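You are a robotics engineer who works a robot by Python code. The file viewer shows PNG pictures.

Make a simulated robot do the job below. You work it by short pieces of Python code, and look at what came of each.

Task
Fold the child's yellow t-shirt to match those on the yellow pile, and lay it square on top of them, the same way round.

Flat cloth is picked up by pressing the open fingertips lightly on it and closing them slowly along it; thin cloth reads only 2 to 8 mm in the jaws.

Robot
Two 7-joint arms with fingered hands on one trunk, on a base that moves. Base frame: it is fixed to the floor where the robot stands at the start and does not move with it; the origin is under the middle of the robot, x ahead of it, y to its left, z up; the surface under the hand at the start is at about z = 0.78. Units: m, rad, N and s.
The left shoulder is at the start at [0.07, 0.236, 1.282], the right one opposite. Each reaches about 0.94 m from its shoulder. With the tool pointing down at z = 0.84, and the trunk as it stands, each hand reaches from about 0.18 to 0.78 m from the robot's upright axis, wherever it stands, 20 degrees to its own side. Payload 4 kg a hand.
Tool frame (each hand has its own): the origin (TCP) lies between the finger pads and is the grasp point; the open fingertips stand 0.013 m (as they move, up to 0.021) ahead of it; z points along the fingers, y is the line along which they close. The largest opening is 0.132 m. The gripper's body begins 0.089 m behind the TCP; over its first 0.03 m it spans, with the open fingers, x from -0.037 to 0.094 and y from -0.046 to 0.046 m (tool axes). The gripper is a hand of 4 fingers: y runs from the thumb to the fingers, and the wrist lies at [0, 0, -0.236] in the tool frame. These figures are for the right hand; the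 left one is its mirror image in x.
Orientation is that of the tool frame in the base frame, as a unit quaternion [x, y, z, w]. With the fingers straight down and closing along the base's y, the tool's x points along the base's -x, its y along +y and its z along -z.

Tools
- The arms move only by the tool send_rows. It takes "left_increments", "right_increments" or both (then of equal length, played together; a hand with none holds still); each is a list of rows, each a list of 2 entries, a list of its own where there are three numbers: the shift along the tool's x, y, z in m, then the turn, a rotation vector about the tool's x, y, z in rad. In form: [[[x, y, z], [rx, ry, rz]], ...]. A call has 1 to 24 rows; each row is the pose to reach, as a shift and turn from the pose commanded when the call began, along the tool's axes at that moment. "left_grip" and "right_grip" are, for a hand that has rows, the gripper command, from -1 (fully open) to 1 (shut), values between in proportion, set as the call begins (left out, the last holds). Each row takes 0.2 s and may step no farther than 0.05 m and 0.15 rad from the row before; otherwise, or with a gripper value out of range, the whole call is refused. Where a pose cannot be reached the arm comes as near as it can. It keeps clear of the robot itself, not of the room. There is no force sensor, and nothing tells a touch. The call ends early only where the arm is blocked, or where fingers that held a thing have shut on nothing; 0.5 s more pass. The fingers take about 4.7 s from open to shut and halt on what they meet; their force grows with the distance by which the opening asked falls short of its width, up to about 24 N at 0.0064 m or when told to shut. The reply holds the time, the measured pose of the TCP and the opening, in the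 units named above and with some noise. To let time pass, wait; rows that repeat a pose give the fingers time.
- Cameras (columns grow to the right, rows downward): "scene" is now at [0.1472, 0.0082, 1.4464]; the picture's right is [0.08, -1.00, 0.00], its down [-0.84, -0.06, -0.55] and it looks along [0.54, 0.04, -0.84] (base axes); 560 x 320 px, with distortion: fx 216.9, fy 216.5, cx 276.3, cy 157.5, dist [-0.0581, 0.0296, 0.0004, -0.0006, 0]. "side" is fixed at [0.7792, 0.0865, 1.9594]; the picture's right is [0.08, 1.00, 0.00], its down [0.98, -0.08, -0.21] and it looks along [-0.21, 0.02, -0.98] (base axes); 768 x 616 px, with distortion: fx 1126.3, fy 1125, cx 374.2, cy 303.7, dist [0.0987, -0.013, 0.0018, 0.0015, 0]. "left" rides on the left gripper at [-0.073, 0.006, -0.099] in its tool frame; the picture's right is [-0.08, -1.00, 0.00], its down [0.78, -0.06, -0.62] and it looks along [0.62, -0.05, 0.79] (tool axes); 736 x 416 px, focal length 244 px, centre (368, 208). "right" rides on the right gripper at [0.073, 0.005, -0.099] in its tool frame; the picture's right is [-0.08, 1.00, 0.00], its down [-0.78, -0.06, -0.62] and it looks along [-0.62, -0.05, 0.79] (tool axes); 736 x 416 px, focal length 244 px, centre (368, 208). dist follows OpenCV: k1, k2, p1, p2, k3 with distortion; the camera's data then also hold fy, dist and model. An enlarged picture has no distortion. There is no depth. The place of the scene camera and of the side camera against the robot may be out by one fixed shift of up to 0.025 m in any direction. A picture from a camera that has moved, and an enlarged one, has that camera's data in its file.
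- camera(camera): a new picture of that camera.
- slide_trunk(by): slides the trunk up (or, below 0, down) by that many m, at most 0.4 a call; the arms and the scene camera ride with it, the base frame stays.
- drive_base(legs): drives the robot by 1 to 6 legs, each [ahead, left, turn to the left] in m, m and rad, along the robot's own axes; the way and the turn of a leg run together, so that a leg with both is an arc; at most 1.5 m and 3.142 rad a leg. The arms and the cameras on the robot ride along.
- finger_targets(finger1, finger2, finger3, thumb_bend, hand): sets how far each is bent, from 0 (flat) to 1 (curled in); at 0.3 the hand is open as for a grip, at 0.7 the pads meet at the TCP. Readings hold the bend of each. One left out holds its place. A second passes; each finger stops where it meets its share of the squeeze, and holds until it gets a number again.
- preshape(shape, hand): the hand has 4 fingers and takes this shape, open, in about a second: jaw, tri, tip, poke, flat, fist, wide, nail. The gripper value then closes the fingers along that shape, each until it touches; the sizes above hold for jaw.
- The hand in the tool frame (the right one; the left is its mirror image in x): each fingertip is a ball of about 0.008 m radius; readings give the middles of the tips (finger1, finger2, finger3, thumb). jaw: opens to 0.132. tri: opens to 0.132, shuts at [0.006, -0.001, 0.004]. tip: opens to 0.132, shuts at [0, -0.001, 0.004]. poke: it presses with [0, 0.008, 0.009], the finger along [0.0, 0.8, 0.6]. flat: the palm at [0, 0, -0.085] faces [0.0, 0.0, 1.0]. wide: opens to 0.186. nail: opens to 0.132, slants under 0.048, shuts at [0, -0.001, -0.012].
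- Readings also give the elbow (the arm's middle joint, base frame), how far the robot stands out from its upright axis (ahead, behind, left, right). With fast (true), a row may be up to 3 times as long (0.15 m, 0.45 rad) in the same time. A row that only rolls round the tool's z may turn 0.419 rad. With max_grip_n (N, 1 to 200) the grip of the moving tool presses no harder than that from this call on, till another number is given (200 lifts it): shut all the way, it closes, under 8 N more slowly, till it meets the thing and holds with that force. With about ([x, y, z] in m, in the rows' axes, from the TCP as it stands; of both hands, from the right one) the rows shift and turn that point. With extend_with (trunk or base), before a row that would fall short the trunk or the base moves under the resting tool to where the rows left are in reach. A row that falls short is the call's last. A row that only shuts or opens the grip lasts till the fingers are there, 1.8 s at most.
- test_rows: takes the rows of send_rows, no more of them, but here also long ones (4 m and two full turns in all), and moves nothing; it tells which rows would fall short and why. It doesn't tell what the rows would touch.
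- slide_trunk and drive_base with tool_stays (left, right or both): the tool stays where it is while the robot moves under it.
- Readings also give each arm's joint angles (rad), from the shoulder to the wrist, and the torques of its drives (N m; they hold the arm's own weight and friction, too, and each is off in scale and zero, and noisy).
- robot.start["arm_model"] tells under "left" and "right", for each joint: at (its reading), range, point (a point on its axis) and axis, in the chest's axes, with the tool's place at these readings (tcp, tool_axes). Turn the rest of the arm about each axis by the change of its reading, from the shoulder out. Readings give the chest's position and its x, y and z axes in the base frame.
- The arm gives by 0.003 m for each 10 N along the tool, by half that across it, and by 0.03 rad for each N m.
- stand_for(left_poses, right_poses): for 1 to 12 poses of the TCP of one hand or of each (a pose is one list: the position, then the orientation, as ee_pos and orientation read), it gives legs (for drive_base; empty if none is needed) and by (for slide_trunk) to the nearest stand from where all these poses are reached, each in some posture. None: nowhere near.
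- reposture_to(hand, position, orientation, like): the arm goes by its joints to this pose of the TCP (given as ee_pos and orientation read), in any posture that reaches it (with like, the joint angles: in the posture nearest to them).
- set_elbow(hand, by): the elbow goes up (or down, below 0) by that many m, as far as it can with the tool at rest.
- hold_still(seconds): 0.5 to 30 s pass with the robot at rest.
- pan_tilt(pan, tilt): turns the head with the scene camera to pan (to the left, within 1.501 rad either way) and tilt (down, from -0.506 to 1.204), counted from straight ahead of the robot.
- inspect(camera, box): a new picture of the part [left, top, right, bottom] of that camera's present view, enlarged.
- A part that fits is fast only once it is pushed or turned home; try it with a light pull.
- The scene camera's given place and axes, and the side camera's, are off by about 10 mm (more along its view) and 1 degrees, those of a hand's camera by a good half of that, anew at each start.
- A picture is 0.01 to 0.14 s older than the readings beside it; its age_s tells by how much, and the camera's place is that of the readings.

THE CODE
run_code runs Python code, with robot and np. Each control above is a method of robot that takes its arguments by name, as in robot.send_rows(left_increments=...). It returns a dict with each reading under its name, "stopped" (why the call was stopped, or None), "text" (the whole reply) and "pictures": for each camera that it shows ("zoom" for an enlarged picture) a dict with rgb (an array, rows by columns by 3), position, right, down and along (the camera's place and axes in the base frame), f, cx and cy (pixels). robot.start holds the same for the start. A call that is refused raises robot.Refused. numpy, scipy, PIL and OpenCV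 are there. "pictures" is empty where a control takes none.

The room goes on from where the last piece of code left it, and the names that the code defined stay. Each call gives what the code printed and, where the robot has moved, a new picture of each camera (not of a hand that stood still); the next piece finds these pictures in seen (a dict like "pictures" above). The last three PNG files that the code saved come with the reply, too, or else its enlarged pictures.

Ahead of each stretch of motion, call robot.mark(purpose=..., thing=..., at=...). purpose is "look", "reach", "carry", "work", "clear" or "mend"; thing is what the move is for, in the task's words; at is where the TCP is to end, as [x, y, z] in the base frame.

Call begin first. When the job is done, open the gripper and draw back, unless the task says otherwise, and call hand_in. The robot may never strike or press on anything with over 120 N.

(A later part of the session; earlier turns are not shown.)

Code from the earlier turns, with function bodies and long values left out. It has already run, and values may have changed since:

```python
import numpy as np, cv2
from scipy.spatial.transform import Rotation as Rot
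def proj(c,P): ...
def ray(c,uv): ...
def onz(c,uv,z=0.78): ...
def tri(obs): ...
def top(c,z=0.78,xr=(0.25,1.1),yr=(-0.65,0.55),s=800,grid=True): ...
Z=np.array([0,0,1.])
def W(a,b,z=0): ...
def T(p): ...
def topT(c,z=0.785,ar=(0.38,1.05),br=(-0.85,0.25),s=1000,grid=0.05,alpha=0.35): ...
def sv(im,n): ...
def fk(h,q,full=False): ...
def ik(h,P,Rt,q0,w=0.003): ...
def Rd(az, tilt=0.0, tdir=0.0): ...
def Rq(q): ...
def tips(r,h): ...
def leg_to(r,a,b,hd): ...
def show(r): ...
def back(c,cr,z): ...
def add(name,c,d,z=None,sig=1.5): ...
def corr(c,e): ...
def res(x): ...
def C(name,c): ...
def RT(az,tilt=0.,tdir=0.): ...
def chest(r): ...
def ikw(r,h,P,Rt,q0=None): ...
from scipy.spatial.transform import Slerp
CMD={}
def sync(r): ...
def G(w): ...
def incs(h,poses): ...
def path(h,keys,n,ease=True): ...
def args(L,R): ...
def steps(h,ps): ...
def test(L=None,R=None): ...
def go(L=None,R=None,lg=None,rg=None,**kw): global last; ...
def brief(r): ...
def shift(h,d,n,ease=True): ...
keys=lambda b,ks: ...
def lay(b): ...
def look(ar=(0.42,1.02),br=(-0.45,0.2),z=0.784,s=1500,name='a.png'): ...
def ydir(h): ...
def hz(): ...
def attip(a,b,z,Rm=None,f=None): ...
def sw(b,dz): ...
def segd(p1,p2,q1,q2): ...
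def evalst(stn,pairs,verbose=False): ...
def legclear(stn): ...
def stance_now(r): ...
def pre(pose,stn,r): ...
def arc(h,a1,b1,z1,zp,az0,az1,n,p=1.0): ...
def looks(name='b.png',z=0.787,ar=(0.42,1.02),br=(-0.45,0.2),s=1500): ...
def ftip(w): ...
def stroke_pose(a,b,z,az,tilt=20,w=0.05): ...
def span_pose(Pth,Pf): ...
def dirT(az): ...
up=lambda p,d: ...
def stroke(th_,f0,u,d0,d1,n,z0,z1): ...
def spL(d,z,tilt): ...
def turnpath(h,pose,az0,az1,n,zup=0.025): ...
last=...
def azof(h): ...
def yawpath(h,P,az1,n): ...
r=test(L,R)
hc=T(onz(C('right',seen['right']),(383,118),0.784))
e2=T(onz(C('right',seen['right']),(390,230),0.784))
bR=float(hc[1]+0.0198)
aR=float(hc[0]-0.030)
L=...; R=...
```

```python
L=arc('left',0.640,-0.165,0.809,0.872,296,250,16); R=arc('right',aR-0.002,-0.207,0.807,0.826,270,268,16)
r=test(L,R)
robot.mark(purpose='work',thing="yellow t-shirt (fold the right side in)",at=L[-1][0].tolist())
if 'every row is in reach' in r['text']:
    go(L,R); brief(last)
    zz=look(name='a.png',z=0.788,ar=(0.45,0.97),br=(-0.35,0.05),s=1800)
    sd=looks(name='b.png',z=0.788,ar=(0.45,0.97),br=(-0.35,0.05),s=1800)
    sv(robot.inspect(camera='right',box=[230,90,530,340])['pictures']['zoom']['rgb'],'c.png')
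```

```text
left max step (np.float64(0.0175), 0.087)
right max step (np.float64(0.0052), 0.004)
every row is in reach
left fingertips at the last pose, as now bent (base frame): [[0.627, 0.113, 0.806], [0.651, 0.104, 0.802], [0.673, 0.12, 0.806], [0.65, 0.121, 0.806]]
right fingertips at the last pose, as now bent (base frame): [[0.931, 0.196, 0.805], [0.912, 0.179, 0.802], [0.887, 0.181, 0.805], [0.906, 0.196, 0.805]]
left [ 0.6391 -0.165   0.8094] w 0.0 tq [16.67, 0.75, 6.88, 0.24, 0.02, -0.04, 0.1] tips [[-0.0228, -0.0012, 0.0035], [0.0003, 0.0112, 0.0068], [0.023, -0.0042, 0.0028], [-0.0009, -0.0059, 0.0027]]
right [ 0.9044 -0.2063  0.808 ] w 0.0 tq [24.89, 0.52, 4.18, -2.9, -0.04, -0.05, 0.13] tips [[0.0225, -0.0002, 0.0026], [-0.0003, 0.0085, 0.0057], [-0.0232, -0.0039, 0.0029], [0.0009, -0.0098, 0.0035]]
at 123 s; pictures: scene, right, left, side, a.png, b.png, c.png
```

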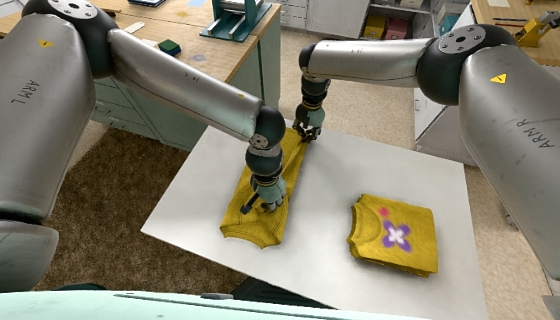

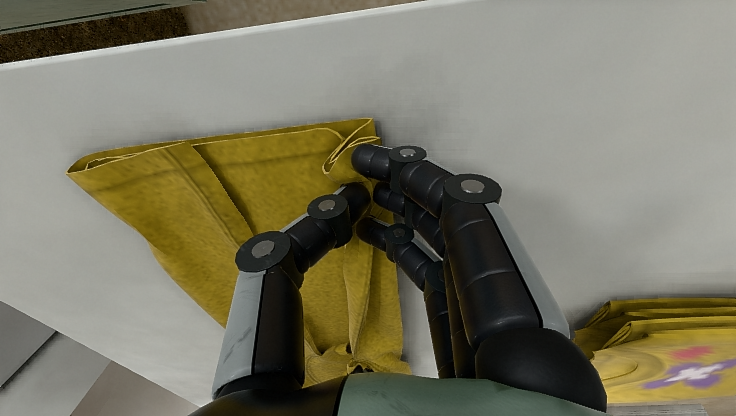

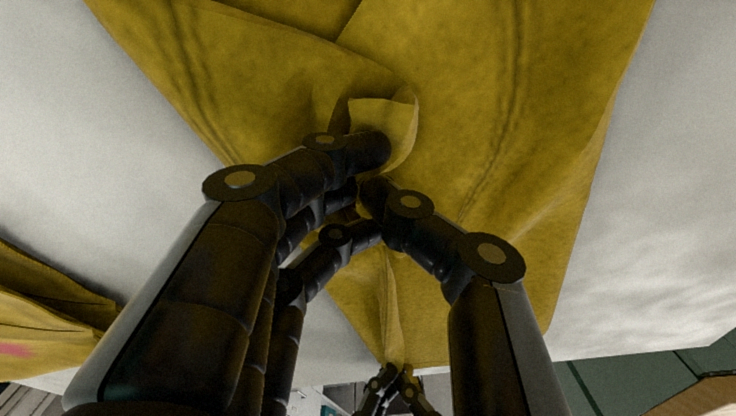

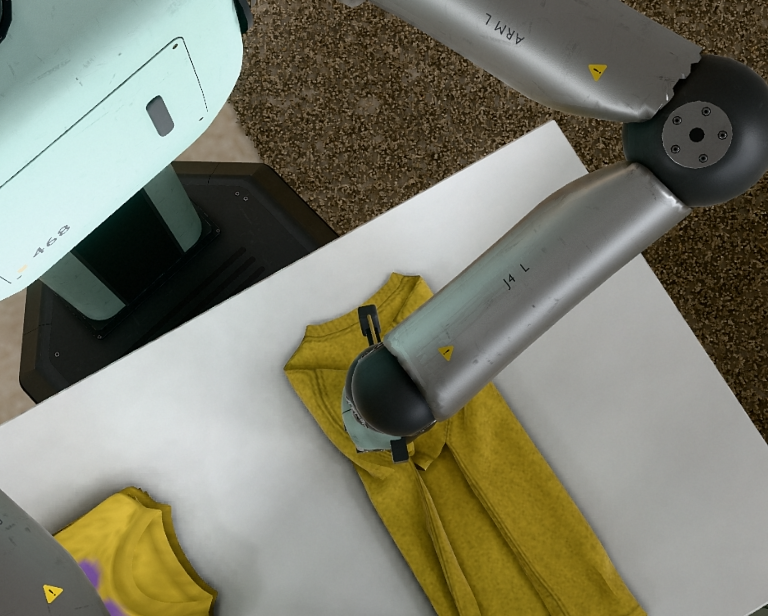

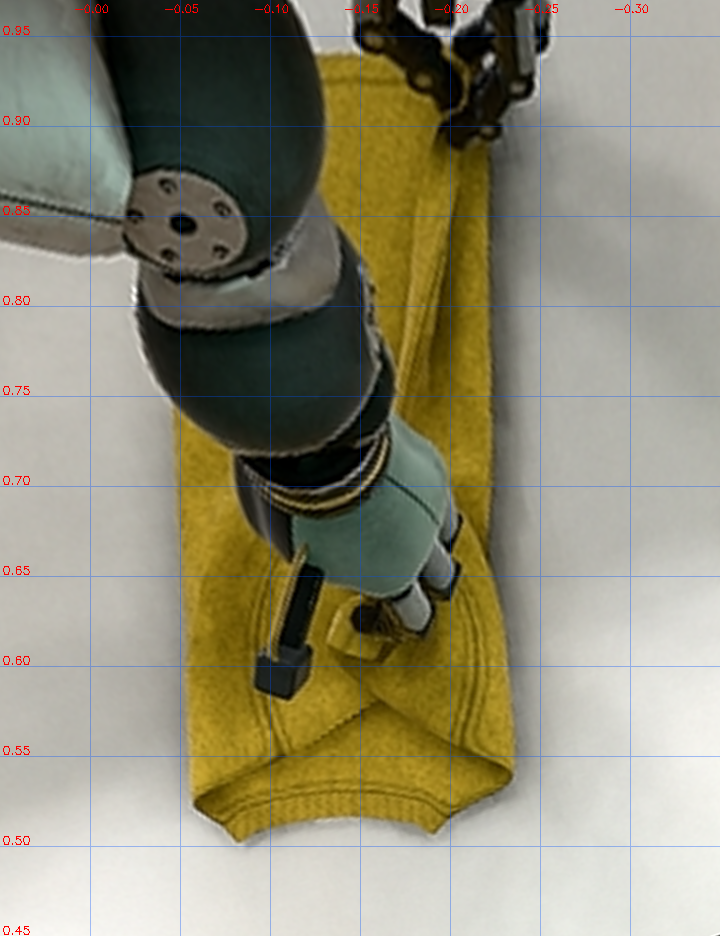

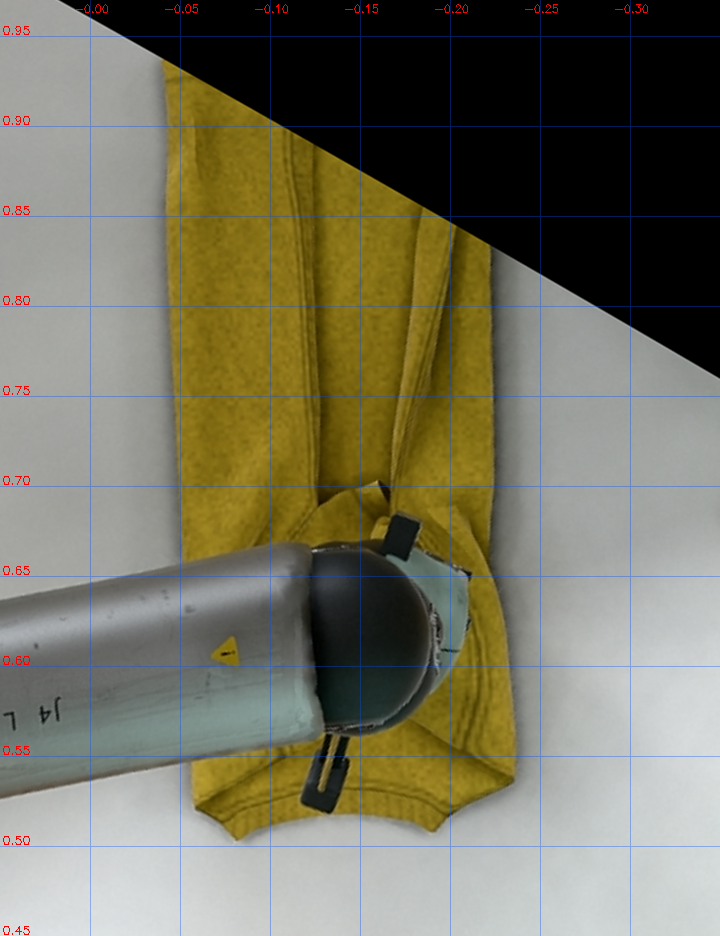

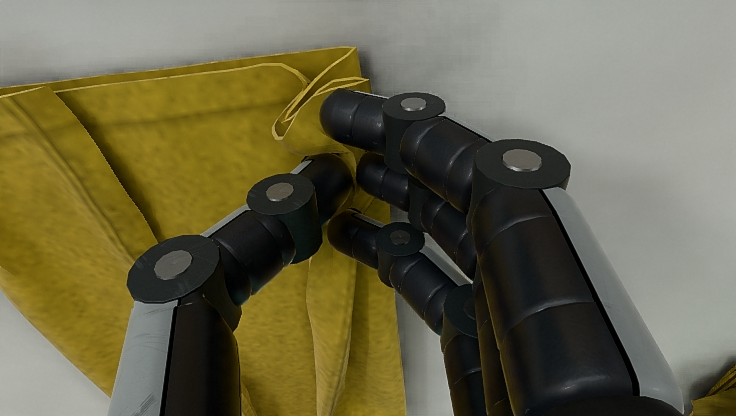

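```python
robot.mark(purpose='work',thing="yellow t-shirt (smooth the right sleeve's cuff)",at=W(0.66,-0.10,0.815).tolist())
uL=dirT(72); fL=W(0.630,-0.197,0.802); thL=fL+0.125*uL; thL[2]=0.7925
pL,wL=span_pose(thL,fL); print(T(thL),wL)
p0,R0=CMD['left']; n=18; sl=Slerp([0,1],Rot.from_matrix([R0,pL[1]])); L=[]
for i in range(1,n+1):
    u=i/n; p=p0+(pL[0]-p0)*u; p[2]=p0[2]+0.004*min(1,i/3) if i<=n-3 else pL[0][2]+(n-i)*0.004
    L.append((p,sl(u).as_matrix()))
R=path('right',[(CMD['right'][0]+W(0,0.008,0),CMD['right'][1])],4); R+=[R[-1]]*(n-4)
go(L,R,G(wL)); show(last)
sv(robot.inspect(camera='left',box=[170,20,560,320])['pictures']['zoom']['rgb'],'a.png')
```

```text
[ 0.66862712 -0.07811794  0.7925    ] 0.10786048021605533
stopped None t 127.6
left [ 0.6483 -0.1385  0.8023] w 0.1074 q [ 1.65  0.42 -2.1   2.03 -1.03 -0.12  1.  ] tq [17.3, 1.1, 6.48, 0.5, -0.06, -0.09, -0.01]
   tipsT [[0.6073, -0.1906, 0.8017], [0.6298, -0.1977, 0.8022], [0.6517, -0.2044, 0.8018], [0.6678, -0.079, 0.7934]] bend [0.37, 0.38, 0.37, 0.38]
right [ 0.9051 -0.1984  0.8077] w 0.0 q [ 1.6  -0.04 -2.18  0.94 -1.06  0.37 -1.8 ] tq [25.51, 0.64, 4.2, -3.1, -0.04, -0.12, 0.11]
   tipsT [[0.9276, -0.199, 0.805], [0.9045, -0.2069, 0.802], [0.8821, -0.1936, 0.8049], [0.9064, -0.1886, 0.8042]] bend [0.74, 0.69, 0.75, 0.69]
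base [ 0.2855 -0.3169  0.    ] 13.89 chest z 1.2416
at 128 s; pictures: scene, right, left, side, a.png
```

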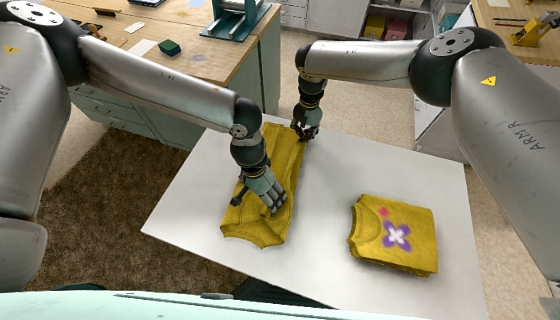

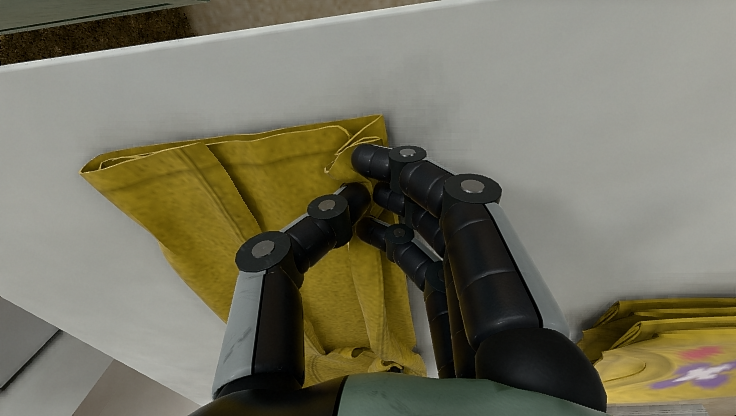

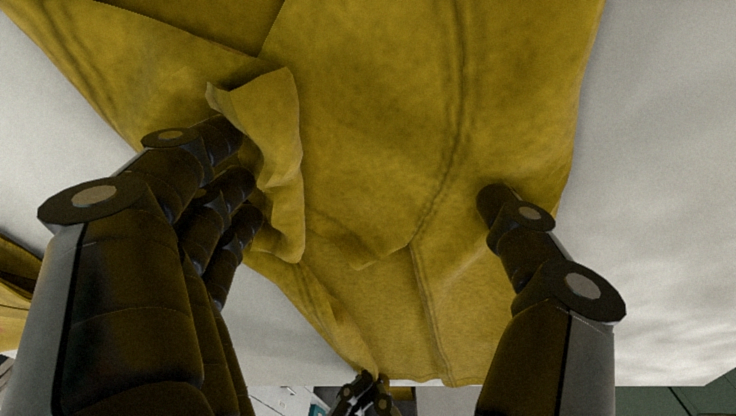

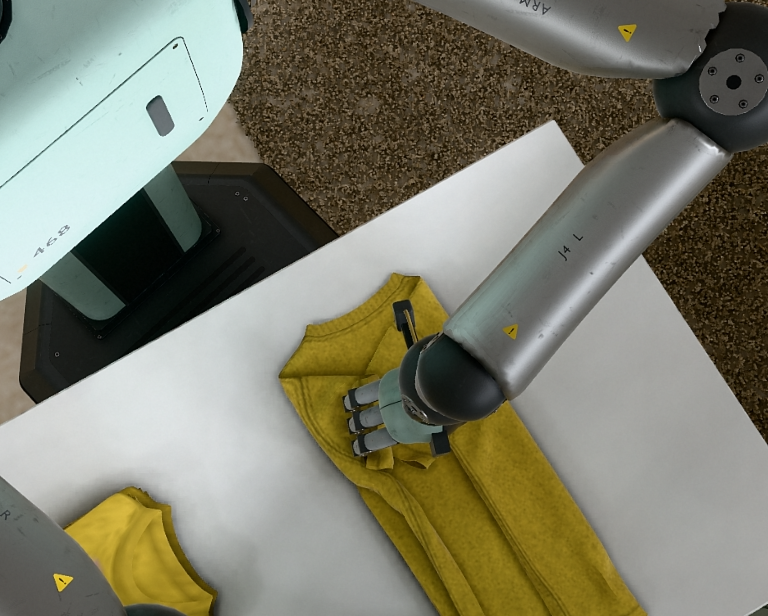

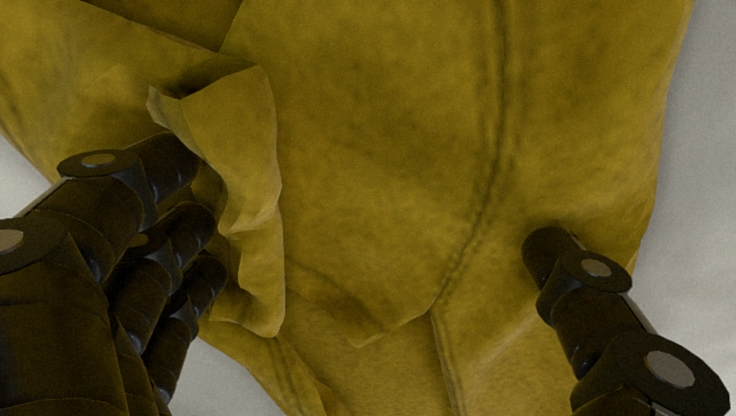

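```python
thL[2]=0.7915
L,wl=stroke(thL,fL,uL,0,0.058,10,0.802,0.801)
go(L,None,G(wl+0.008)); show(last)
sv(robot.inspect(camera='left',box=[170,20,560,320])['pictures']['zoom']['rgb'],'a.png')
sd=looks(name='b.png',z=0.788,ar=(0.45,0.97),br=(-0.35,0.05),s=1800)
```

```text
stopped None t 130.2
left [ 0.6568 -0.1108  0.8018] w 0.042 q [ 1.66  0.53 -2.13  2.   -0.96 -0.04  0.85] tq [17.3, 0.61, 6.64, 0.65, -0.17, -0.07, 0.09]
   tipsT [[0.6267, -0.1274, 0.8006], [0.6487, -0.1346, 0.8005], [0.6708, -0.1419, 0.8009], [0.6665, -0.0815, 0.7942]] bend [0.6, 0.6, 0.6, 0.55]
right [ 0.905  -0.1982  0.8078] w 0.0 q [ 1.6  -0.04 -2.18  0.94 -1.06  0.37 -1.8 ] tq [24.87, 0.47, 3.84, -2.81, -0.19, -0.01, 0.09]
   tipsT [[0.9275, -0.1989, 0.8052], [0.9044, -0.2067, 0.8021], [0.8819, -0.1935, 0.8049], [0.9062, -0.1885, 0.8043]] bend [0.74, 0.69, 0.75, 0.69]
base [ 0.2855 -0.3169  0.    ] 13.89 chest z 1.2418
at 130 s; pictures: scene, left, side, a.png, b.png
```

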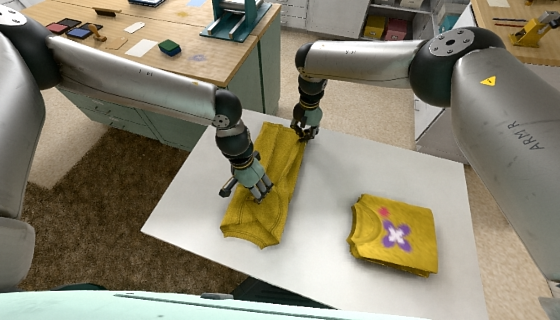

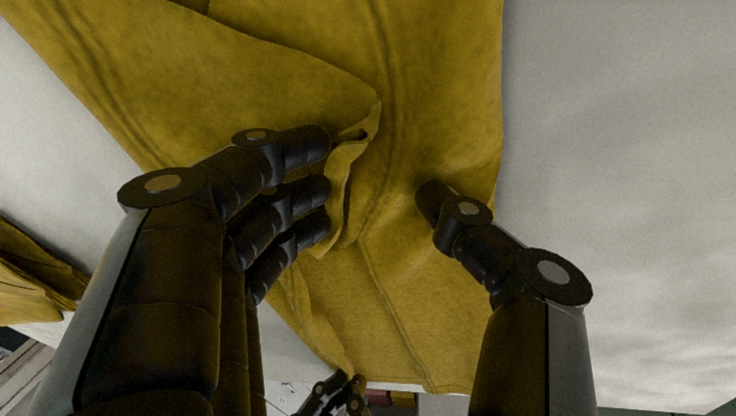

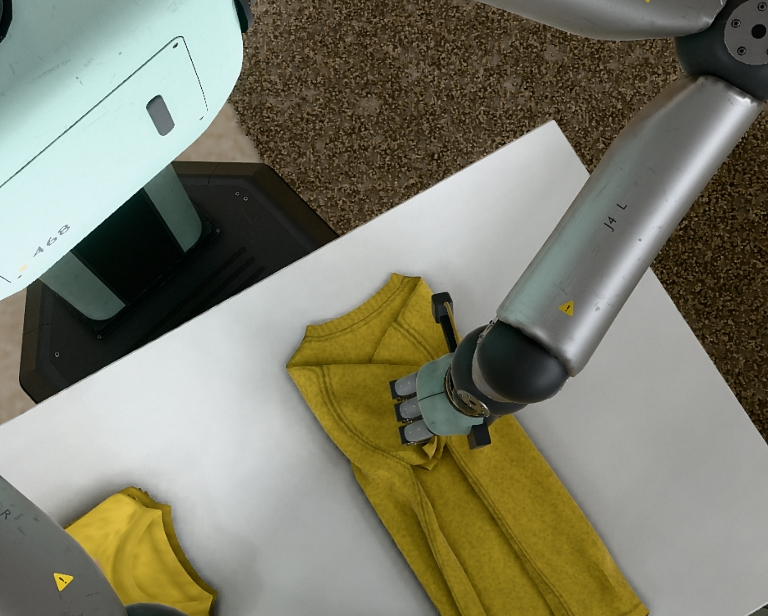

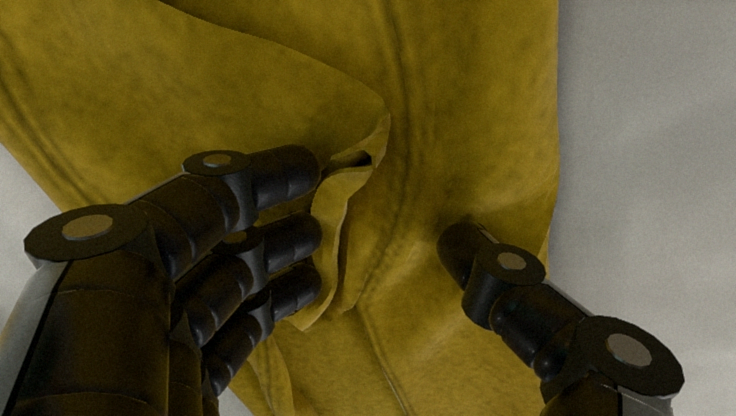

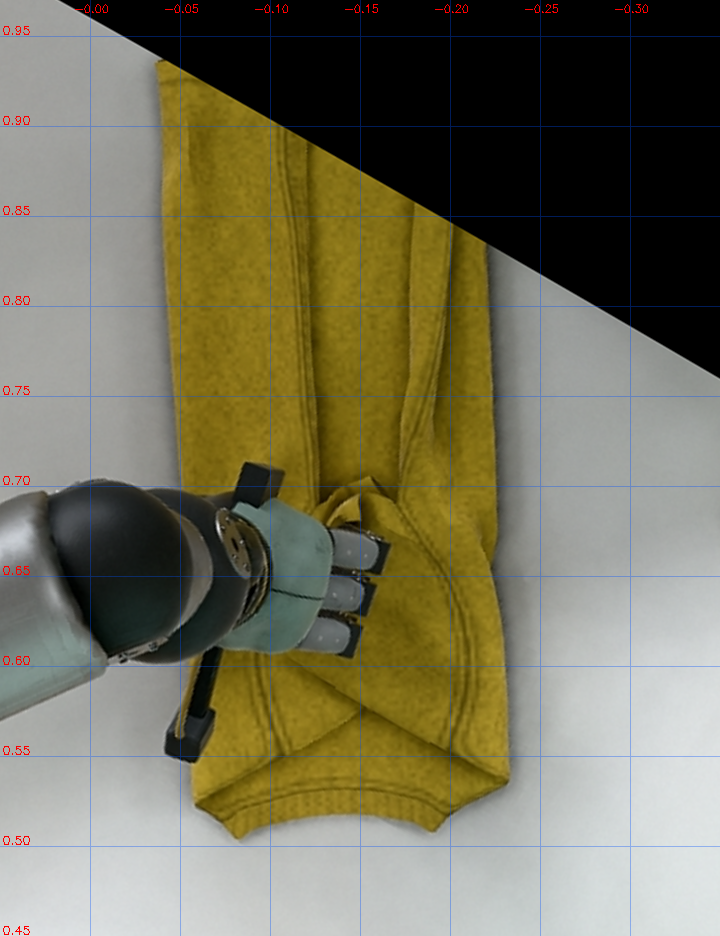

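```python
f0=W(0.6487,-0.1346,0)
def spL(d,z,tilt): 
    p=T(f0+uL*d); return stroke_pose(p[0],p[1],z,252,tilt,0.05)
L=[spL(0.0,0.802,0),spL(0.002,0.803,8),spL(0.007,0.803,15),spL(0.014,0.803,19),spL(0.022,0.8025,20),spL(0.029,0.801,20),spL(0.033,0.7985,20),spL(0.034,0.796,20)]
go(L,None,G(0.053)); show(last)
sv(robot.inspect(camera='left',box=[170,20,560,320])['pictures']['zoom']['rgb'],'a.png')
sd=looks(name='b.png',z=0.788,ar=(0.45,0.97),br=(-0.35,0.05),s=1800)
```

```text
stopped None t 132.1
left [ 0.668  -0.0751  0.8124] w 0.0525 q [ 1.75  0.16 -2.25  2.02 -1.23 -0.22  1.26] tq [17.1, 0.7, 5.21, -0.4, -0.77, -0.23, 0.01]
   tipsT [[0.6366, -0.0964, 0.7965], [0.6591, -0.1037, 0.7961], [0.6809, -0.1109, 0.7961], [0.6796, -0.0421, 0.8217]] bend [0.54, 0.54, 0.54, 0.54]
right [ 0.905  -0.1984  0.8077] w 0.0 q [ 1.6  -0.04 -2.19  0.94 -1.06  0.37 -1.8 ] tq [25.37, 0.82, 4.03, -3.09, -0.2, -0.03, 0.05]
   tipsT [[0.9275, -0.199, 0.805], [0.9044, -0.2068, 0.802], [0.882, -0.1936, 0.8049], [0.9063, -0.1886, 0.8042]] bend [0.74, 0.69, 0.75, 0.69]
base [ 0.2854 -0.3169  0.    ] 13.89 chest z 1.2425
at 132 s; pictures: scene, left, side, a.png, b.png
```

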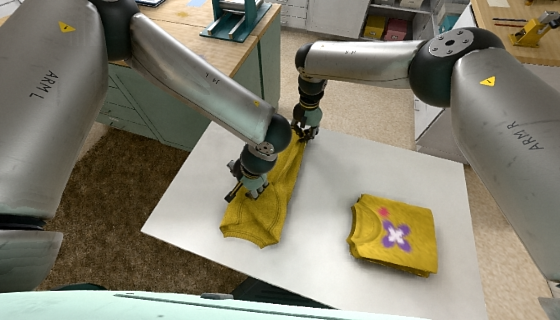

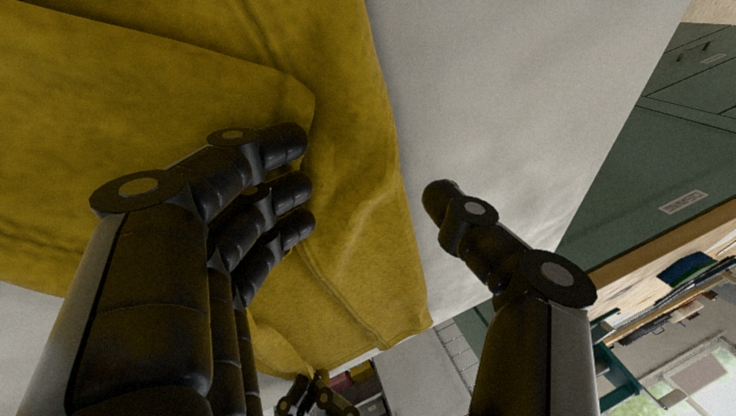

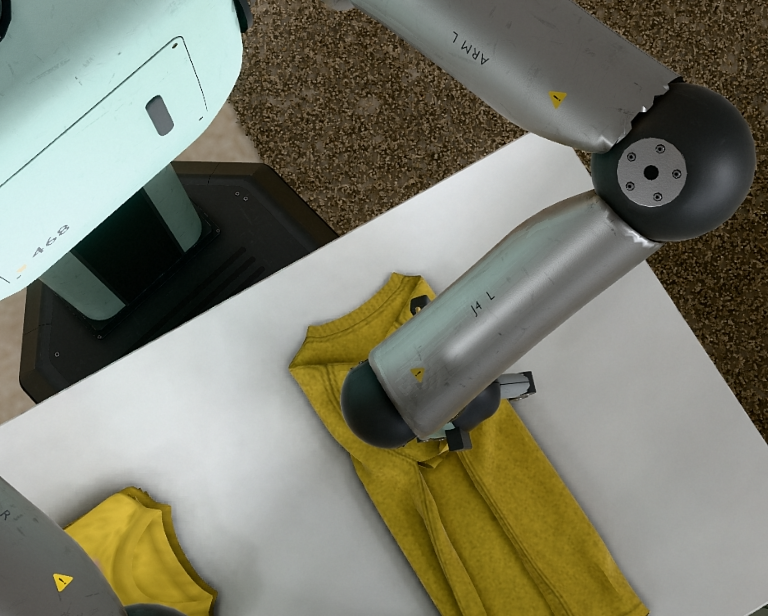

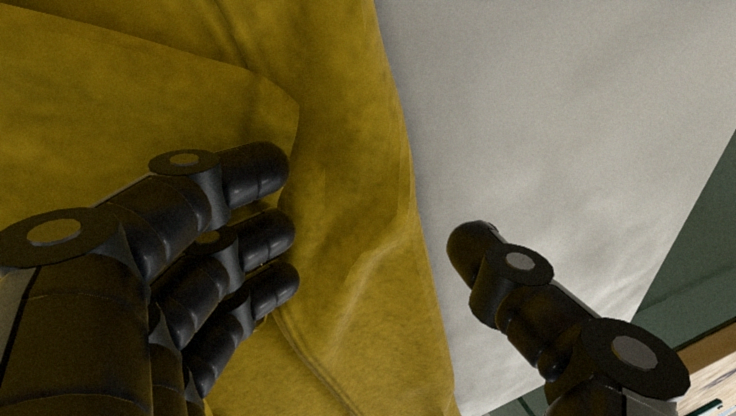

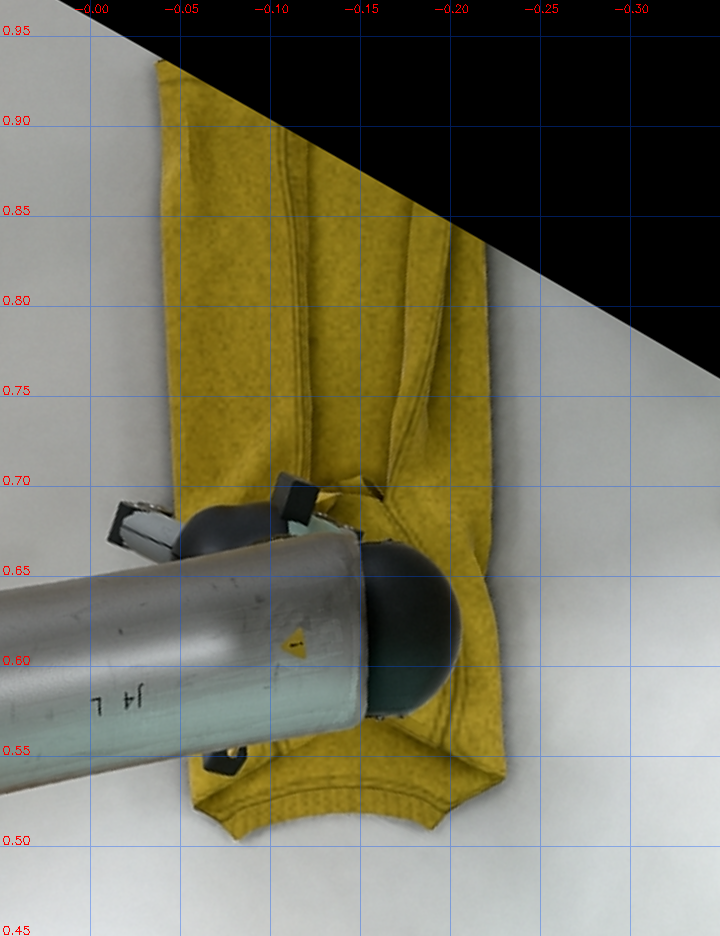

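```python
robot.mark(purpose='work',thing="yellow t-shirt (smooth the right flap's edge)",at=W(0.88,-0.145,0.815).tolist())
L=path('left',[spL(0.034,0.815,20),stroke_pose(0.59,-0.17,0.822,268,20,0.053),stroke_pose(0.575,-0.185,0.799,272,20,0.053)],15)+[stroke_pose(0.575,-0.185,0.7915,272,20,0.053)]*1
p0,R0=CMD['right']
R=[(p0+W(0,0.002*i,0.001*i),R0) for i in range(1,5)]
CMDs=CMD['right']; CMD['right']=R[-1]
R+=path('right',[(R[-1][0]+W(-0.005,0.003,0.016),RT(267,3,90)),stroke_pose(0.80,-0.205,0.826,256,16),stroke_pose(0.762,-0.208,0.805,252,20)],11)+[stroke_pose(0.762,-0.206,0.800,252,20)]
CMD['right']=CMDs
r=test(L,R)
if 'every row is in reach' in r['text']:
    go(L,R,None,G(0.05)); show(last)
    sv(robot.inspect(camera='right',box=[230,0,560,300])['pictures']['zoom']['rgb'],'a.png')
    sd=looks(name='b.png',z=0.788,ar=(0.45,0.97),br=(-0.35,0.05),s=1800)
```

```text
left max step (np.float64(0.0165), 0.034)
right max step (np.float64(0.0206), 0.055)
every row is in reach
left fingertips at the last pose, as now bent (base frame): [[0.579, 0.06, 0.792], [0.599, 0.07, 0.792], [0.62, 0.08, 0.792], [0.57, 0.128, 0.818]]
right fingertips at the last pose, as now bent (base frame): [[0.798, 0.161, 0.814], [0.776, 0.152, 0.808], [0.752, 0.159, 0.815], [0.774, 0.168, 0.817]]
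stopped None t 135.8
left [ 0.5738 -0.156   0.809 ] w 0.0525 q [ 1.74 -0.11 -2.22  2.11 -1.24 -0.05  1.95] tq [14.55, 2.61, 4.83, 0.48, -0.54, 0.07, 0.07]
   tipsT [[0.5516, -0.1868, 0.7931], [0.5752, -0.1859, 0.7926], [0.5974, -0.184, 0.7933], [0.5734, -0.1211, 0.8183]] bend [0.54, 0.54, 0.55, 0.54]
right [ 0.7708 -0.1787  0.8167] w 0.0493 q [ 1.54  0.36 -1.95  1.79 -0.86 -0.24 -1.23] tq [20.74, 0.68, 7.46, 2.01, 0.56, -0.2, 0.14]
   tipsT [[0.7838, -0.2137, 0.7999], [0.7615, -0.2058, 0.7998], [0.7395, -0.1987, 0.7998], [0.781, -0.1459, 0.8249]] bend [0.55, 0.54, 0.55, 0.55]
base [ 0.2855 -0.3169  0.    ] 13.89 chest z 1.2415
at 136 s; pictures: scene, right, left, side, a.png, b.png
```

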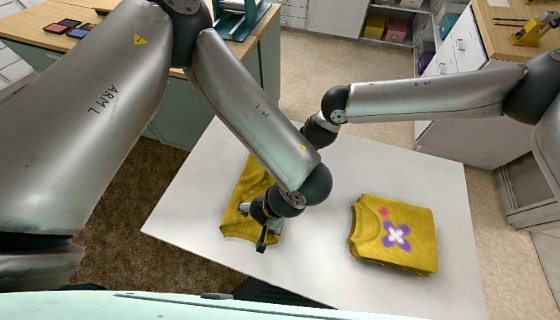

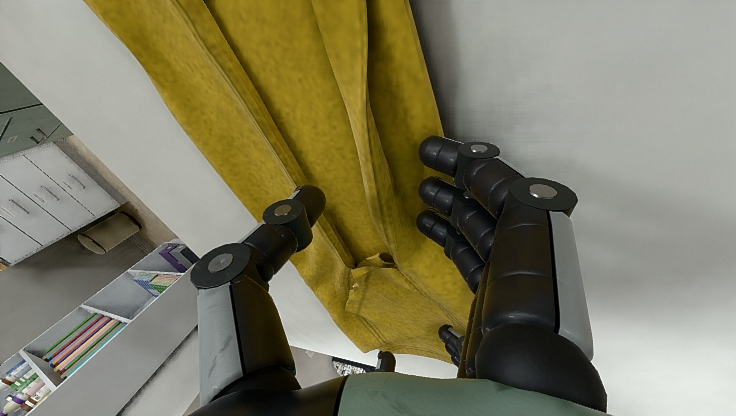

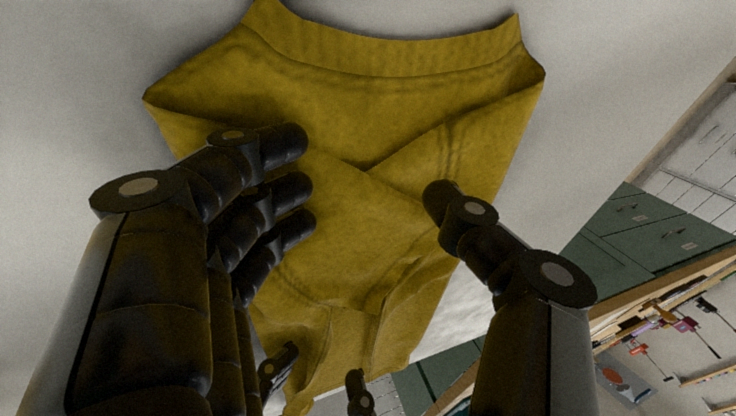

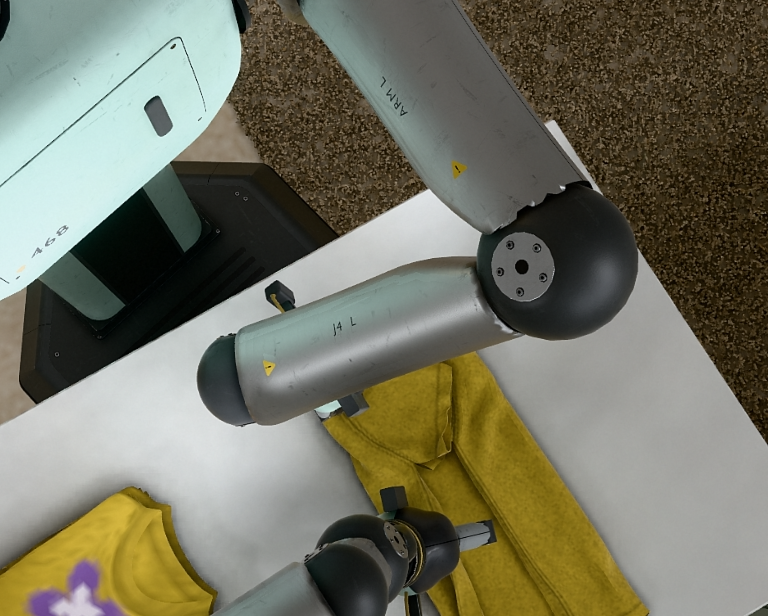

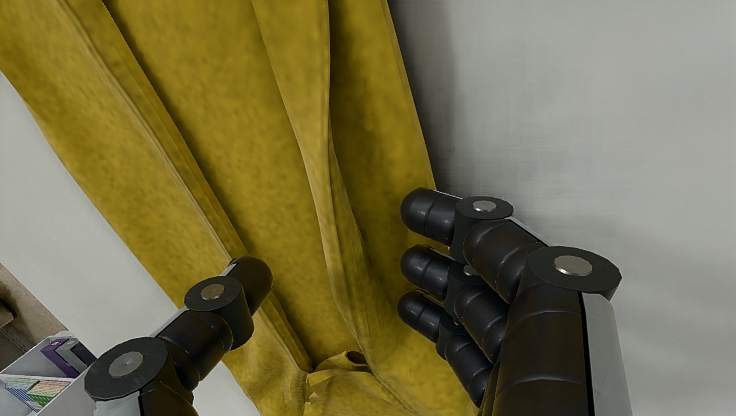

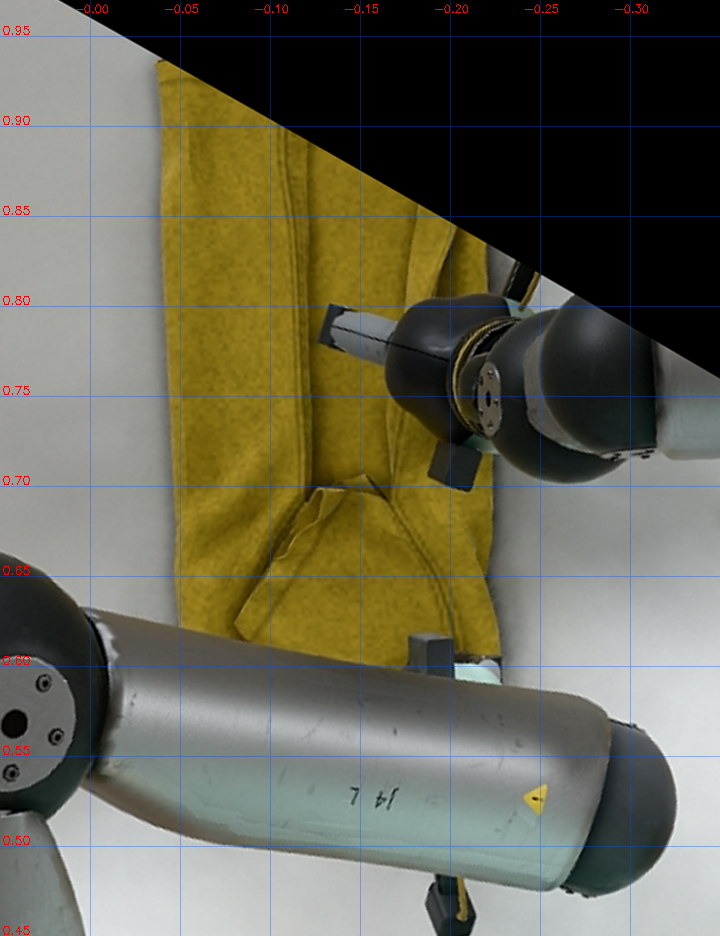

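```python
plow=[stroke_pose(a,b,z,252,20) for a,b,z in [(0.763,-0.197,0.800),(0.766,-0.187,0.7995),(0.772,-0.178,0.799),(0.782,-0.172,0.799),(0.794,-0.169,0.799),(0.807,-0.168,0.799),(0.820,-0.168,0.799),(0.833,-0.168,0.799),(0.846,-0.168,0.799),(0.857,-0.168,0.799)]]
go(None,plow); brief(last)
sv(robot.inspect(camera='right',box=[230,0,560,300])['pictures']['zoom']['rgb'],'a.png')
```

```text
left [ 0.5737 -0.1555  0.8094] w 0.0528 tq [14.51, 1.83, 4.76, -0.02, -0.28, -0.04, -0.01] tips [[-0.0234, 0.0335, 0.0048], [0.0002, 0.0337, 0.0052], [0.0229, 0.0334, 0.005], [0.001, -0.036, 0.0031]]
right [ 0.8651 -0.1409  0.8156] w 0.0493 tq [23.59, 0.45, 7.5, -0.36, 0.91, -0.07, 0.09] tips [[0.0232, 0.0332, 0.0056], [-0.0004, 0.0327, 0.006], [-0.0235, 0.0327, 0.0061], [-0.0004, -0.0351, 0.0041]]
at 138 s; pictures: scene, right, side, a.png
```

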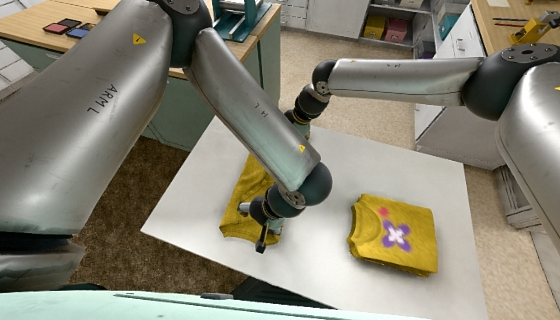

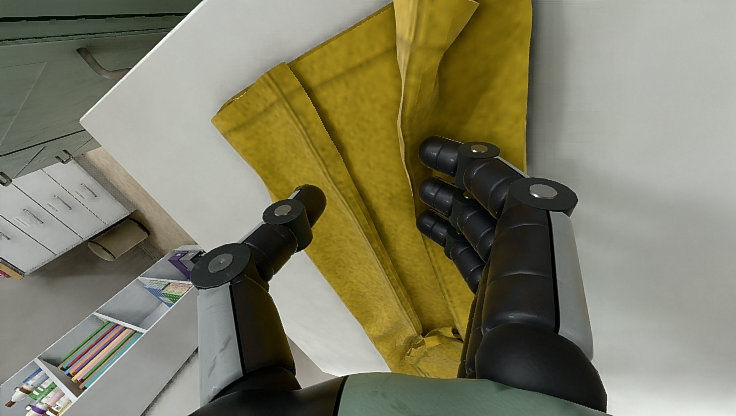

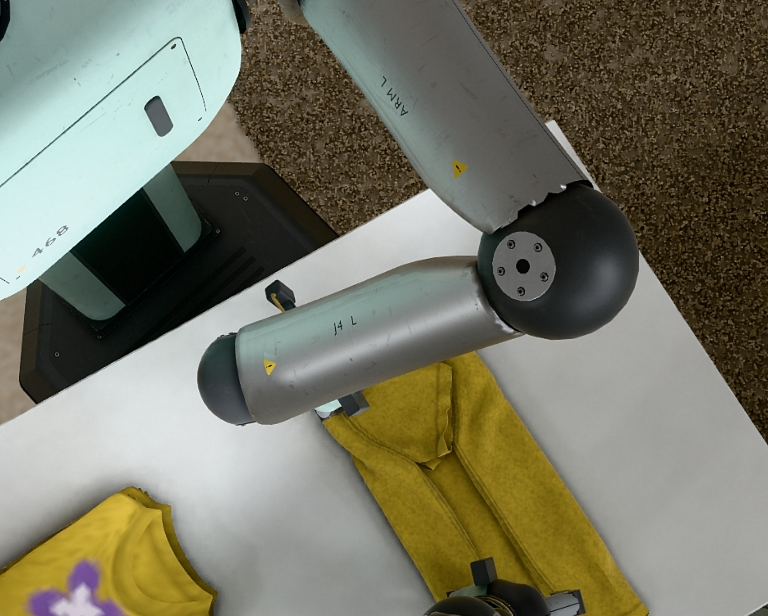

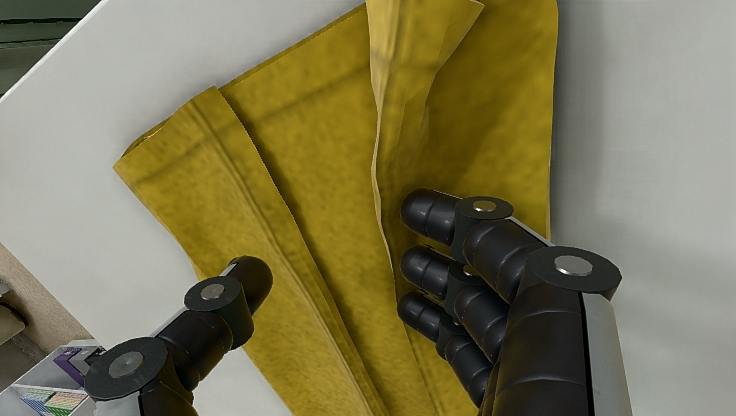

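```python
plow=[stroke_pose(a,b,z,az,20) for a,b,z,az in [(0.867,-0.167,0.799,252),(0.879,-0.166,0.799,253),(0.891,-0.165,0.799,255),(0.902,-0.163,0.799,258),(0.910,-0.160,0.799,262),(0.914,-0.156,0.798,266),(0.915,-0.154,0.7945,268)]]
go(None,plow); brief(last)
sv(robot.inspect(camera='right',box=[200,40,560,340])['pictures']['zoom']['rgb'],'a.png')
sd=looks(name='b.png',z=0.788,ar=(0.45,0.97),br=(-0.35,0.05),s=1800)
```

```text
left [ 0.5736 -0.1554  0.8094] w 0.0528 tq [13.95, 2.02, 5.21, 0.01, -0.13, -0.01, 0.0] tips [[-0.0234, 0.0335, 0.0048], [0.0008, 0.0356, 0.0049], [0.0231, 0.0353, 0.0053], [0.001, -0.036, 0.0031]]
right [ 0.9155 -0.1253  0.8117] w 0.0493 tq [25.88, -0.03, 4.94, -1.15, 0.43, 0.08, 0.01] tips [[0.0232, 0.0332, 0.0056], [-0.0004, 0.0327, 0.006], [-0.0235, 0.0327, 0.0061], [-0.0004, -0.0351, 0.0041]]
at 140 s; pictures: scene, right, side, a.png, b.png
```

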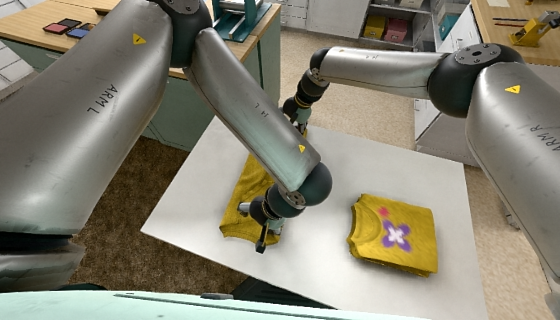

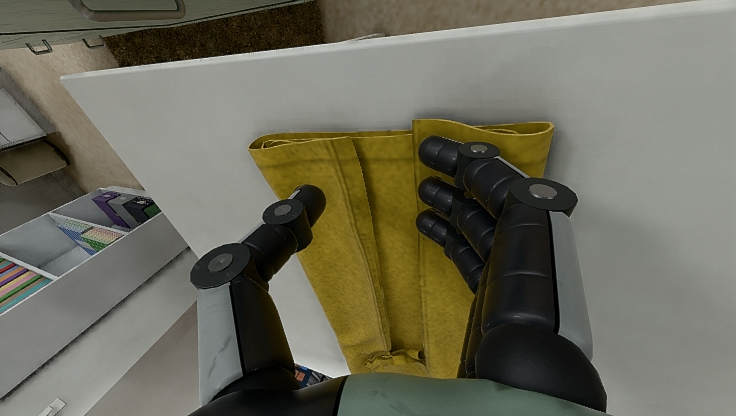

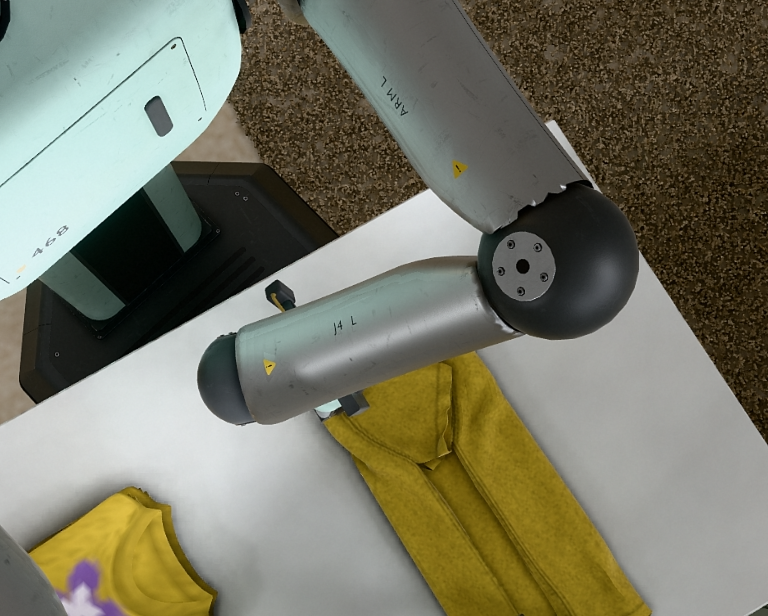

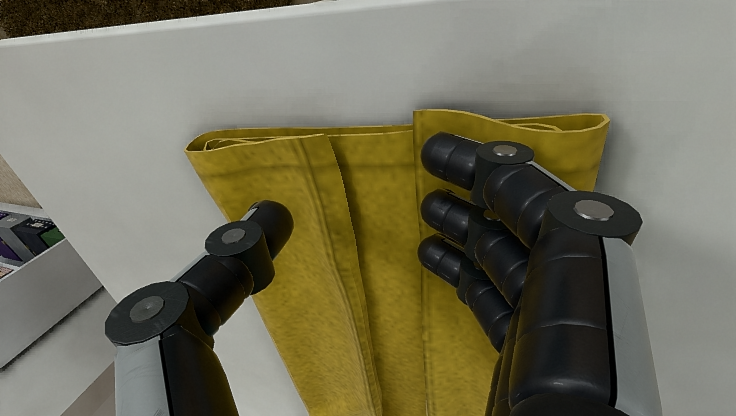

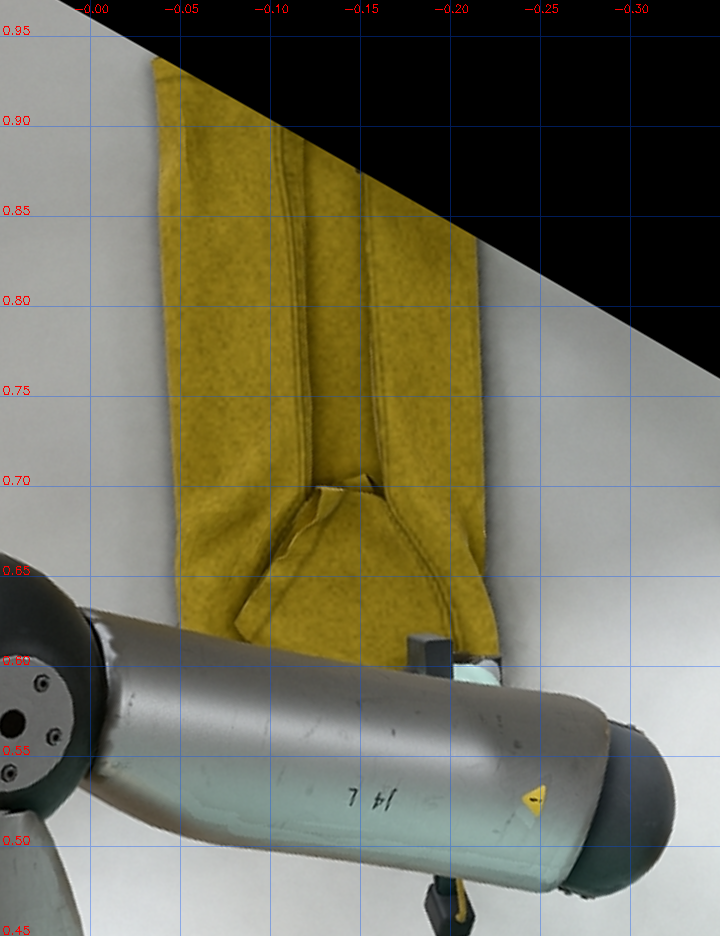

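```python
cr=C('right',seen['right'])
print([T(onz(cr,uv,0.789)).round(3) for uv in [(250,146),(553,126),(385,133)]])
def RH(h,az=182,fw=0.,inw=7.):
    # fingers toward the robot; leaned inward by inw, then forward (+a) by fw
    R0=RT(az,inw,az+90 if h=='left' else az-90)
    ax=np.cross(-Z,dirT(az-180)); return Rot.from_rotvec(ax*np.radians(fw)).as_matrix()@R0
print(T(RH('left')[:,2]),T(RH('right')[:,2]))
gl=W(0.905,-0.054,0.83); gr=W(0.910,-0.192,0.83)
L=path('left',[up(CMD['left'],0.025),(W(0.70,-0.06,0.87),RT(225,8,90)),(gl,RH('left'))],20)
R=path('right',[up(CMD['right'],0.025),(W(0.912,-0.20,0.85),RT(215,12,90)),(gr,RH('right'))],16); R+=[R[-1]]*4
r=test(L+[(gl-0.033*Z,RH('left')),(W(0.75,-0.06,0.95),RH('left')),(W(0.59,-0.066,0.81),RH('left'))],R+[(gr-0.033*Z,RH('right')),(W(0.755,-0.198,0.95),RH('right')),(W(0.595,-0.204,0.81),RH('right'))])
print(steps('left',L),steps('right',R))
```

```text
[array([ 0.929, -0.026,  0.789]), array([ 0.946, -0.199,  0.789]), array([ 0.941, -0.125,  0.789])]
[ 0.00425318 -0.1217951  -0.99254615] [-0.00425318  0.1217951  -0.99254615]
left max step (np.float64(0.2179), 0.119)
right max step (np.float64(0.2179), 0.13)
every row is in reach
left fingertips at the last pose, as now bent (base frame): [[0.523, 0.188, 0.802], [0.533, 0.168, 0.805], [0.543, 0.147, 0.808], [0.596, 0.2, 0.807]]
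right fingertips at the last pose, as now bent (base frame): [[0.606, 0.026, 0.801], [0.596, 0.047, 0.804], [0.586, 0.067, 0.807], [0.657, 0.077, 0.806]]
(np.float64(0.0286), 0.119) (np.float64(0.0156), 0.13)
at 140 s; pictures: scene, side
```

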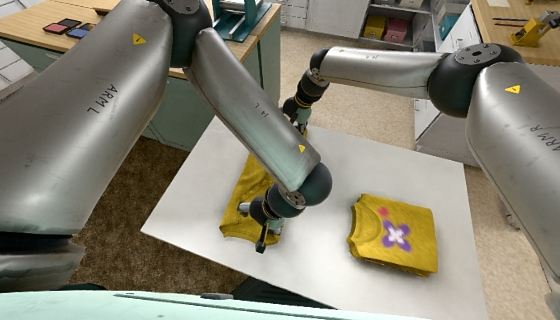

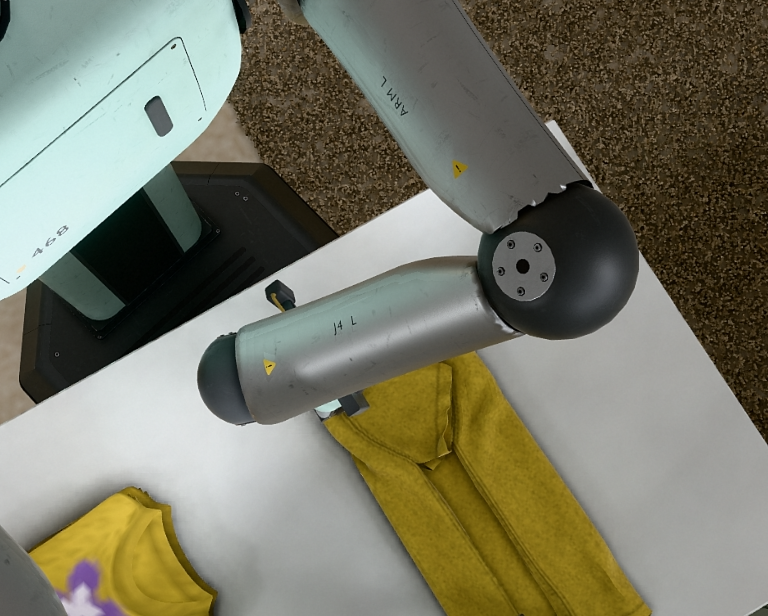

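```python
gr=W(0.912,-0.187,0.83)
L=path('left',[up(CMD['left'],0.025),(W(0.70,-0.06,0.87),RT(225,8,90)),(gl,RH('left'))],18)
R=path('right',[up(CMD['right'],0.025),(W(0.912,-0.19,0.85),RT(215,12,90)),(gr,RH('right'))],15); R+=[R[-1]]*3
r=test(L,R)
robot.mark(purpose='reach',thing="yellow t-shirt's hem (for halving)",at=W(0.912,-0.183,0.798).tolist())
if 'every row is in reach' in r['text']:
    go(L,R,G(0.038),G(0.038)); show(last)
    zz=look(name='a.png',z=0.788,ar=(0.45,0.97),br=(-0.35,0.05),s=1800)
    sd=looks(name='b.png',z=0.788,ar=(0.45,0.97),br=(-0.35,0.05),s=1800)
```

```text
left max step (np.float64(0.0316), 0.131)
right max step (np.float64(0.0162), 0.139)
every row is in reach
left fingertips at the last pose, as now bent (base frame): [[0.805, 0.331, 0.822], [0.814, 0.31, 0.825], [0.824, 0.289, 0.828], [0.877, 0.342, 0.827]]
right fingertips at the last pose, as now bent (base frame): [[0.888, 0.173, 0.822], [0.877, 0.194, 0.825], [0.867, 0.214, 0.827], [0.938, 0.224, 0.827]]
stopped None t 144.3
left [ 0.9046 -0.0536  0.8299] w 0.0364 q [ 1.65  0.13 -2.24  0.94 -0.97  0.52 -0.83] tq [24.55, 1.35, 5.6, -3.92, 0.25, -0.05, 0.06]
   tipsT [[0.8766, -0.0327, 0.8202], [0.8779, -0.0546, 0.8246], [0.8783, -0.0788, 0.8267], [0.9336, -0.0523, 0.8264]] bend [0.58, 0.58, 0.58, 0.59]
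right [ 0.9116 -0.187   0.8304] w 0.0388 q [ 1.48  0.1  -1.75  0.94 -1.25  0.09 -0.52] tq [25.36, -0.09, 5.59, 0.12, 0.18, 0.27, 0.01]
   tipsT [[0.8856, -0.21, 0.8235], [0.8846, -0.1868, 0.8261], [0.8838, -0.1647, 0.8283], [0.939, -0.1859, 0.8274]] bend [0.59, 0.59, 0.58, 0.58]
base [ 0.2855 -0.3169  0.    ] 13.89 chest z 1.2421
at 144 s; pictures: scene, right, left, side, a.png, b.png
```

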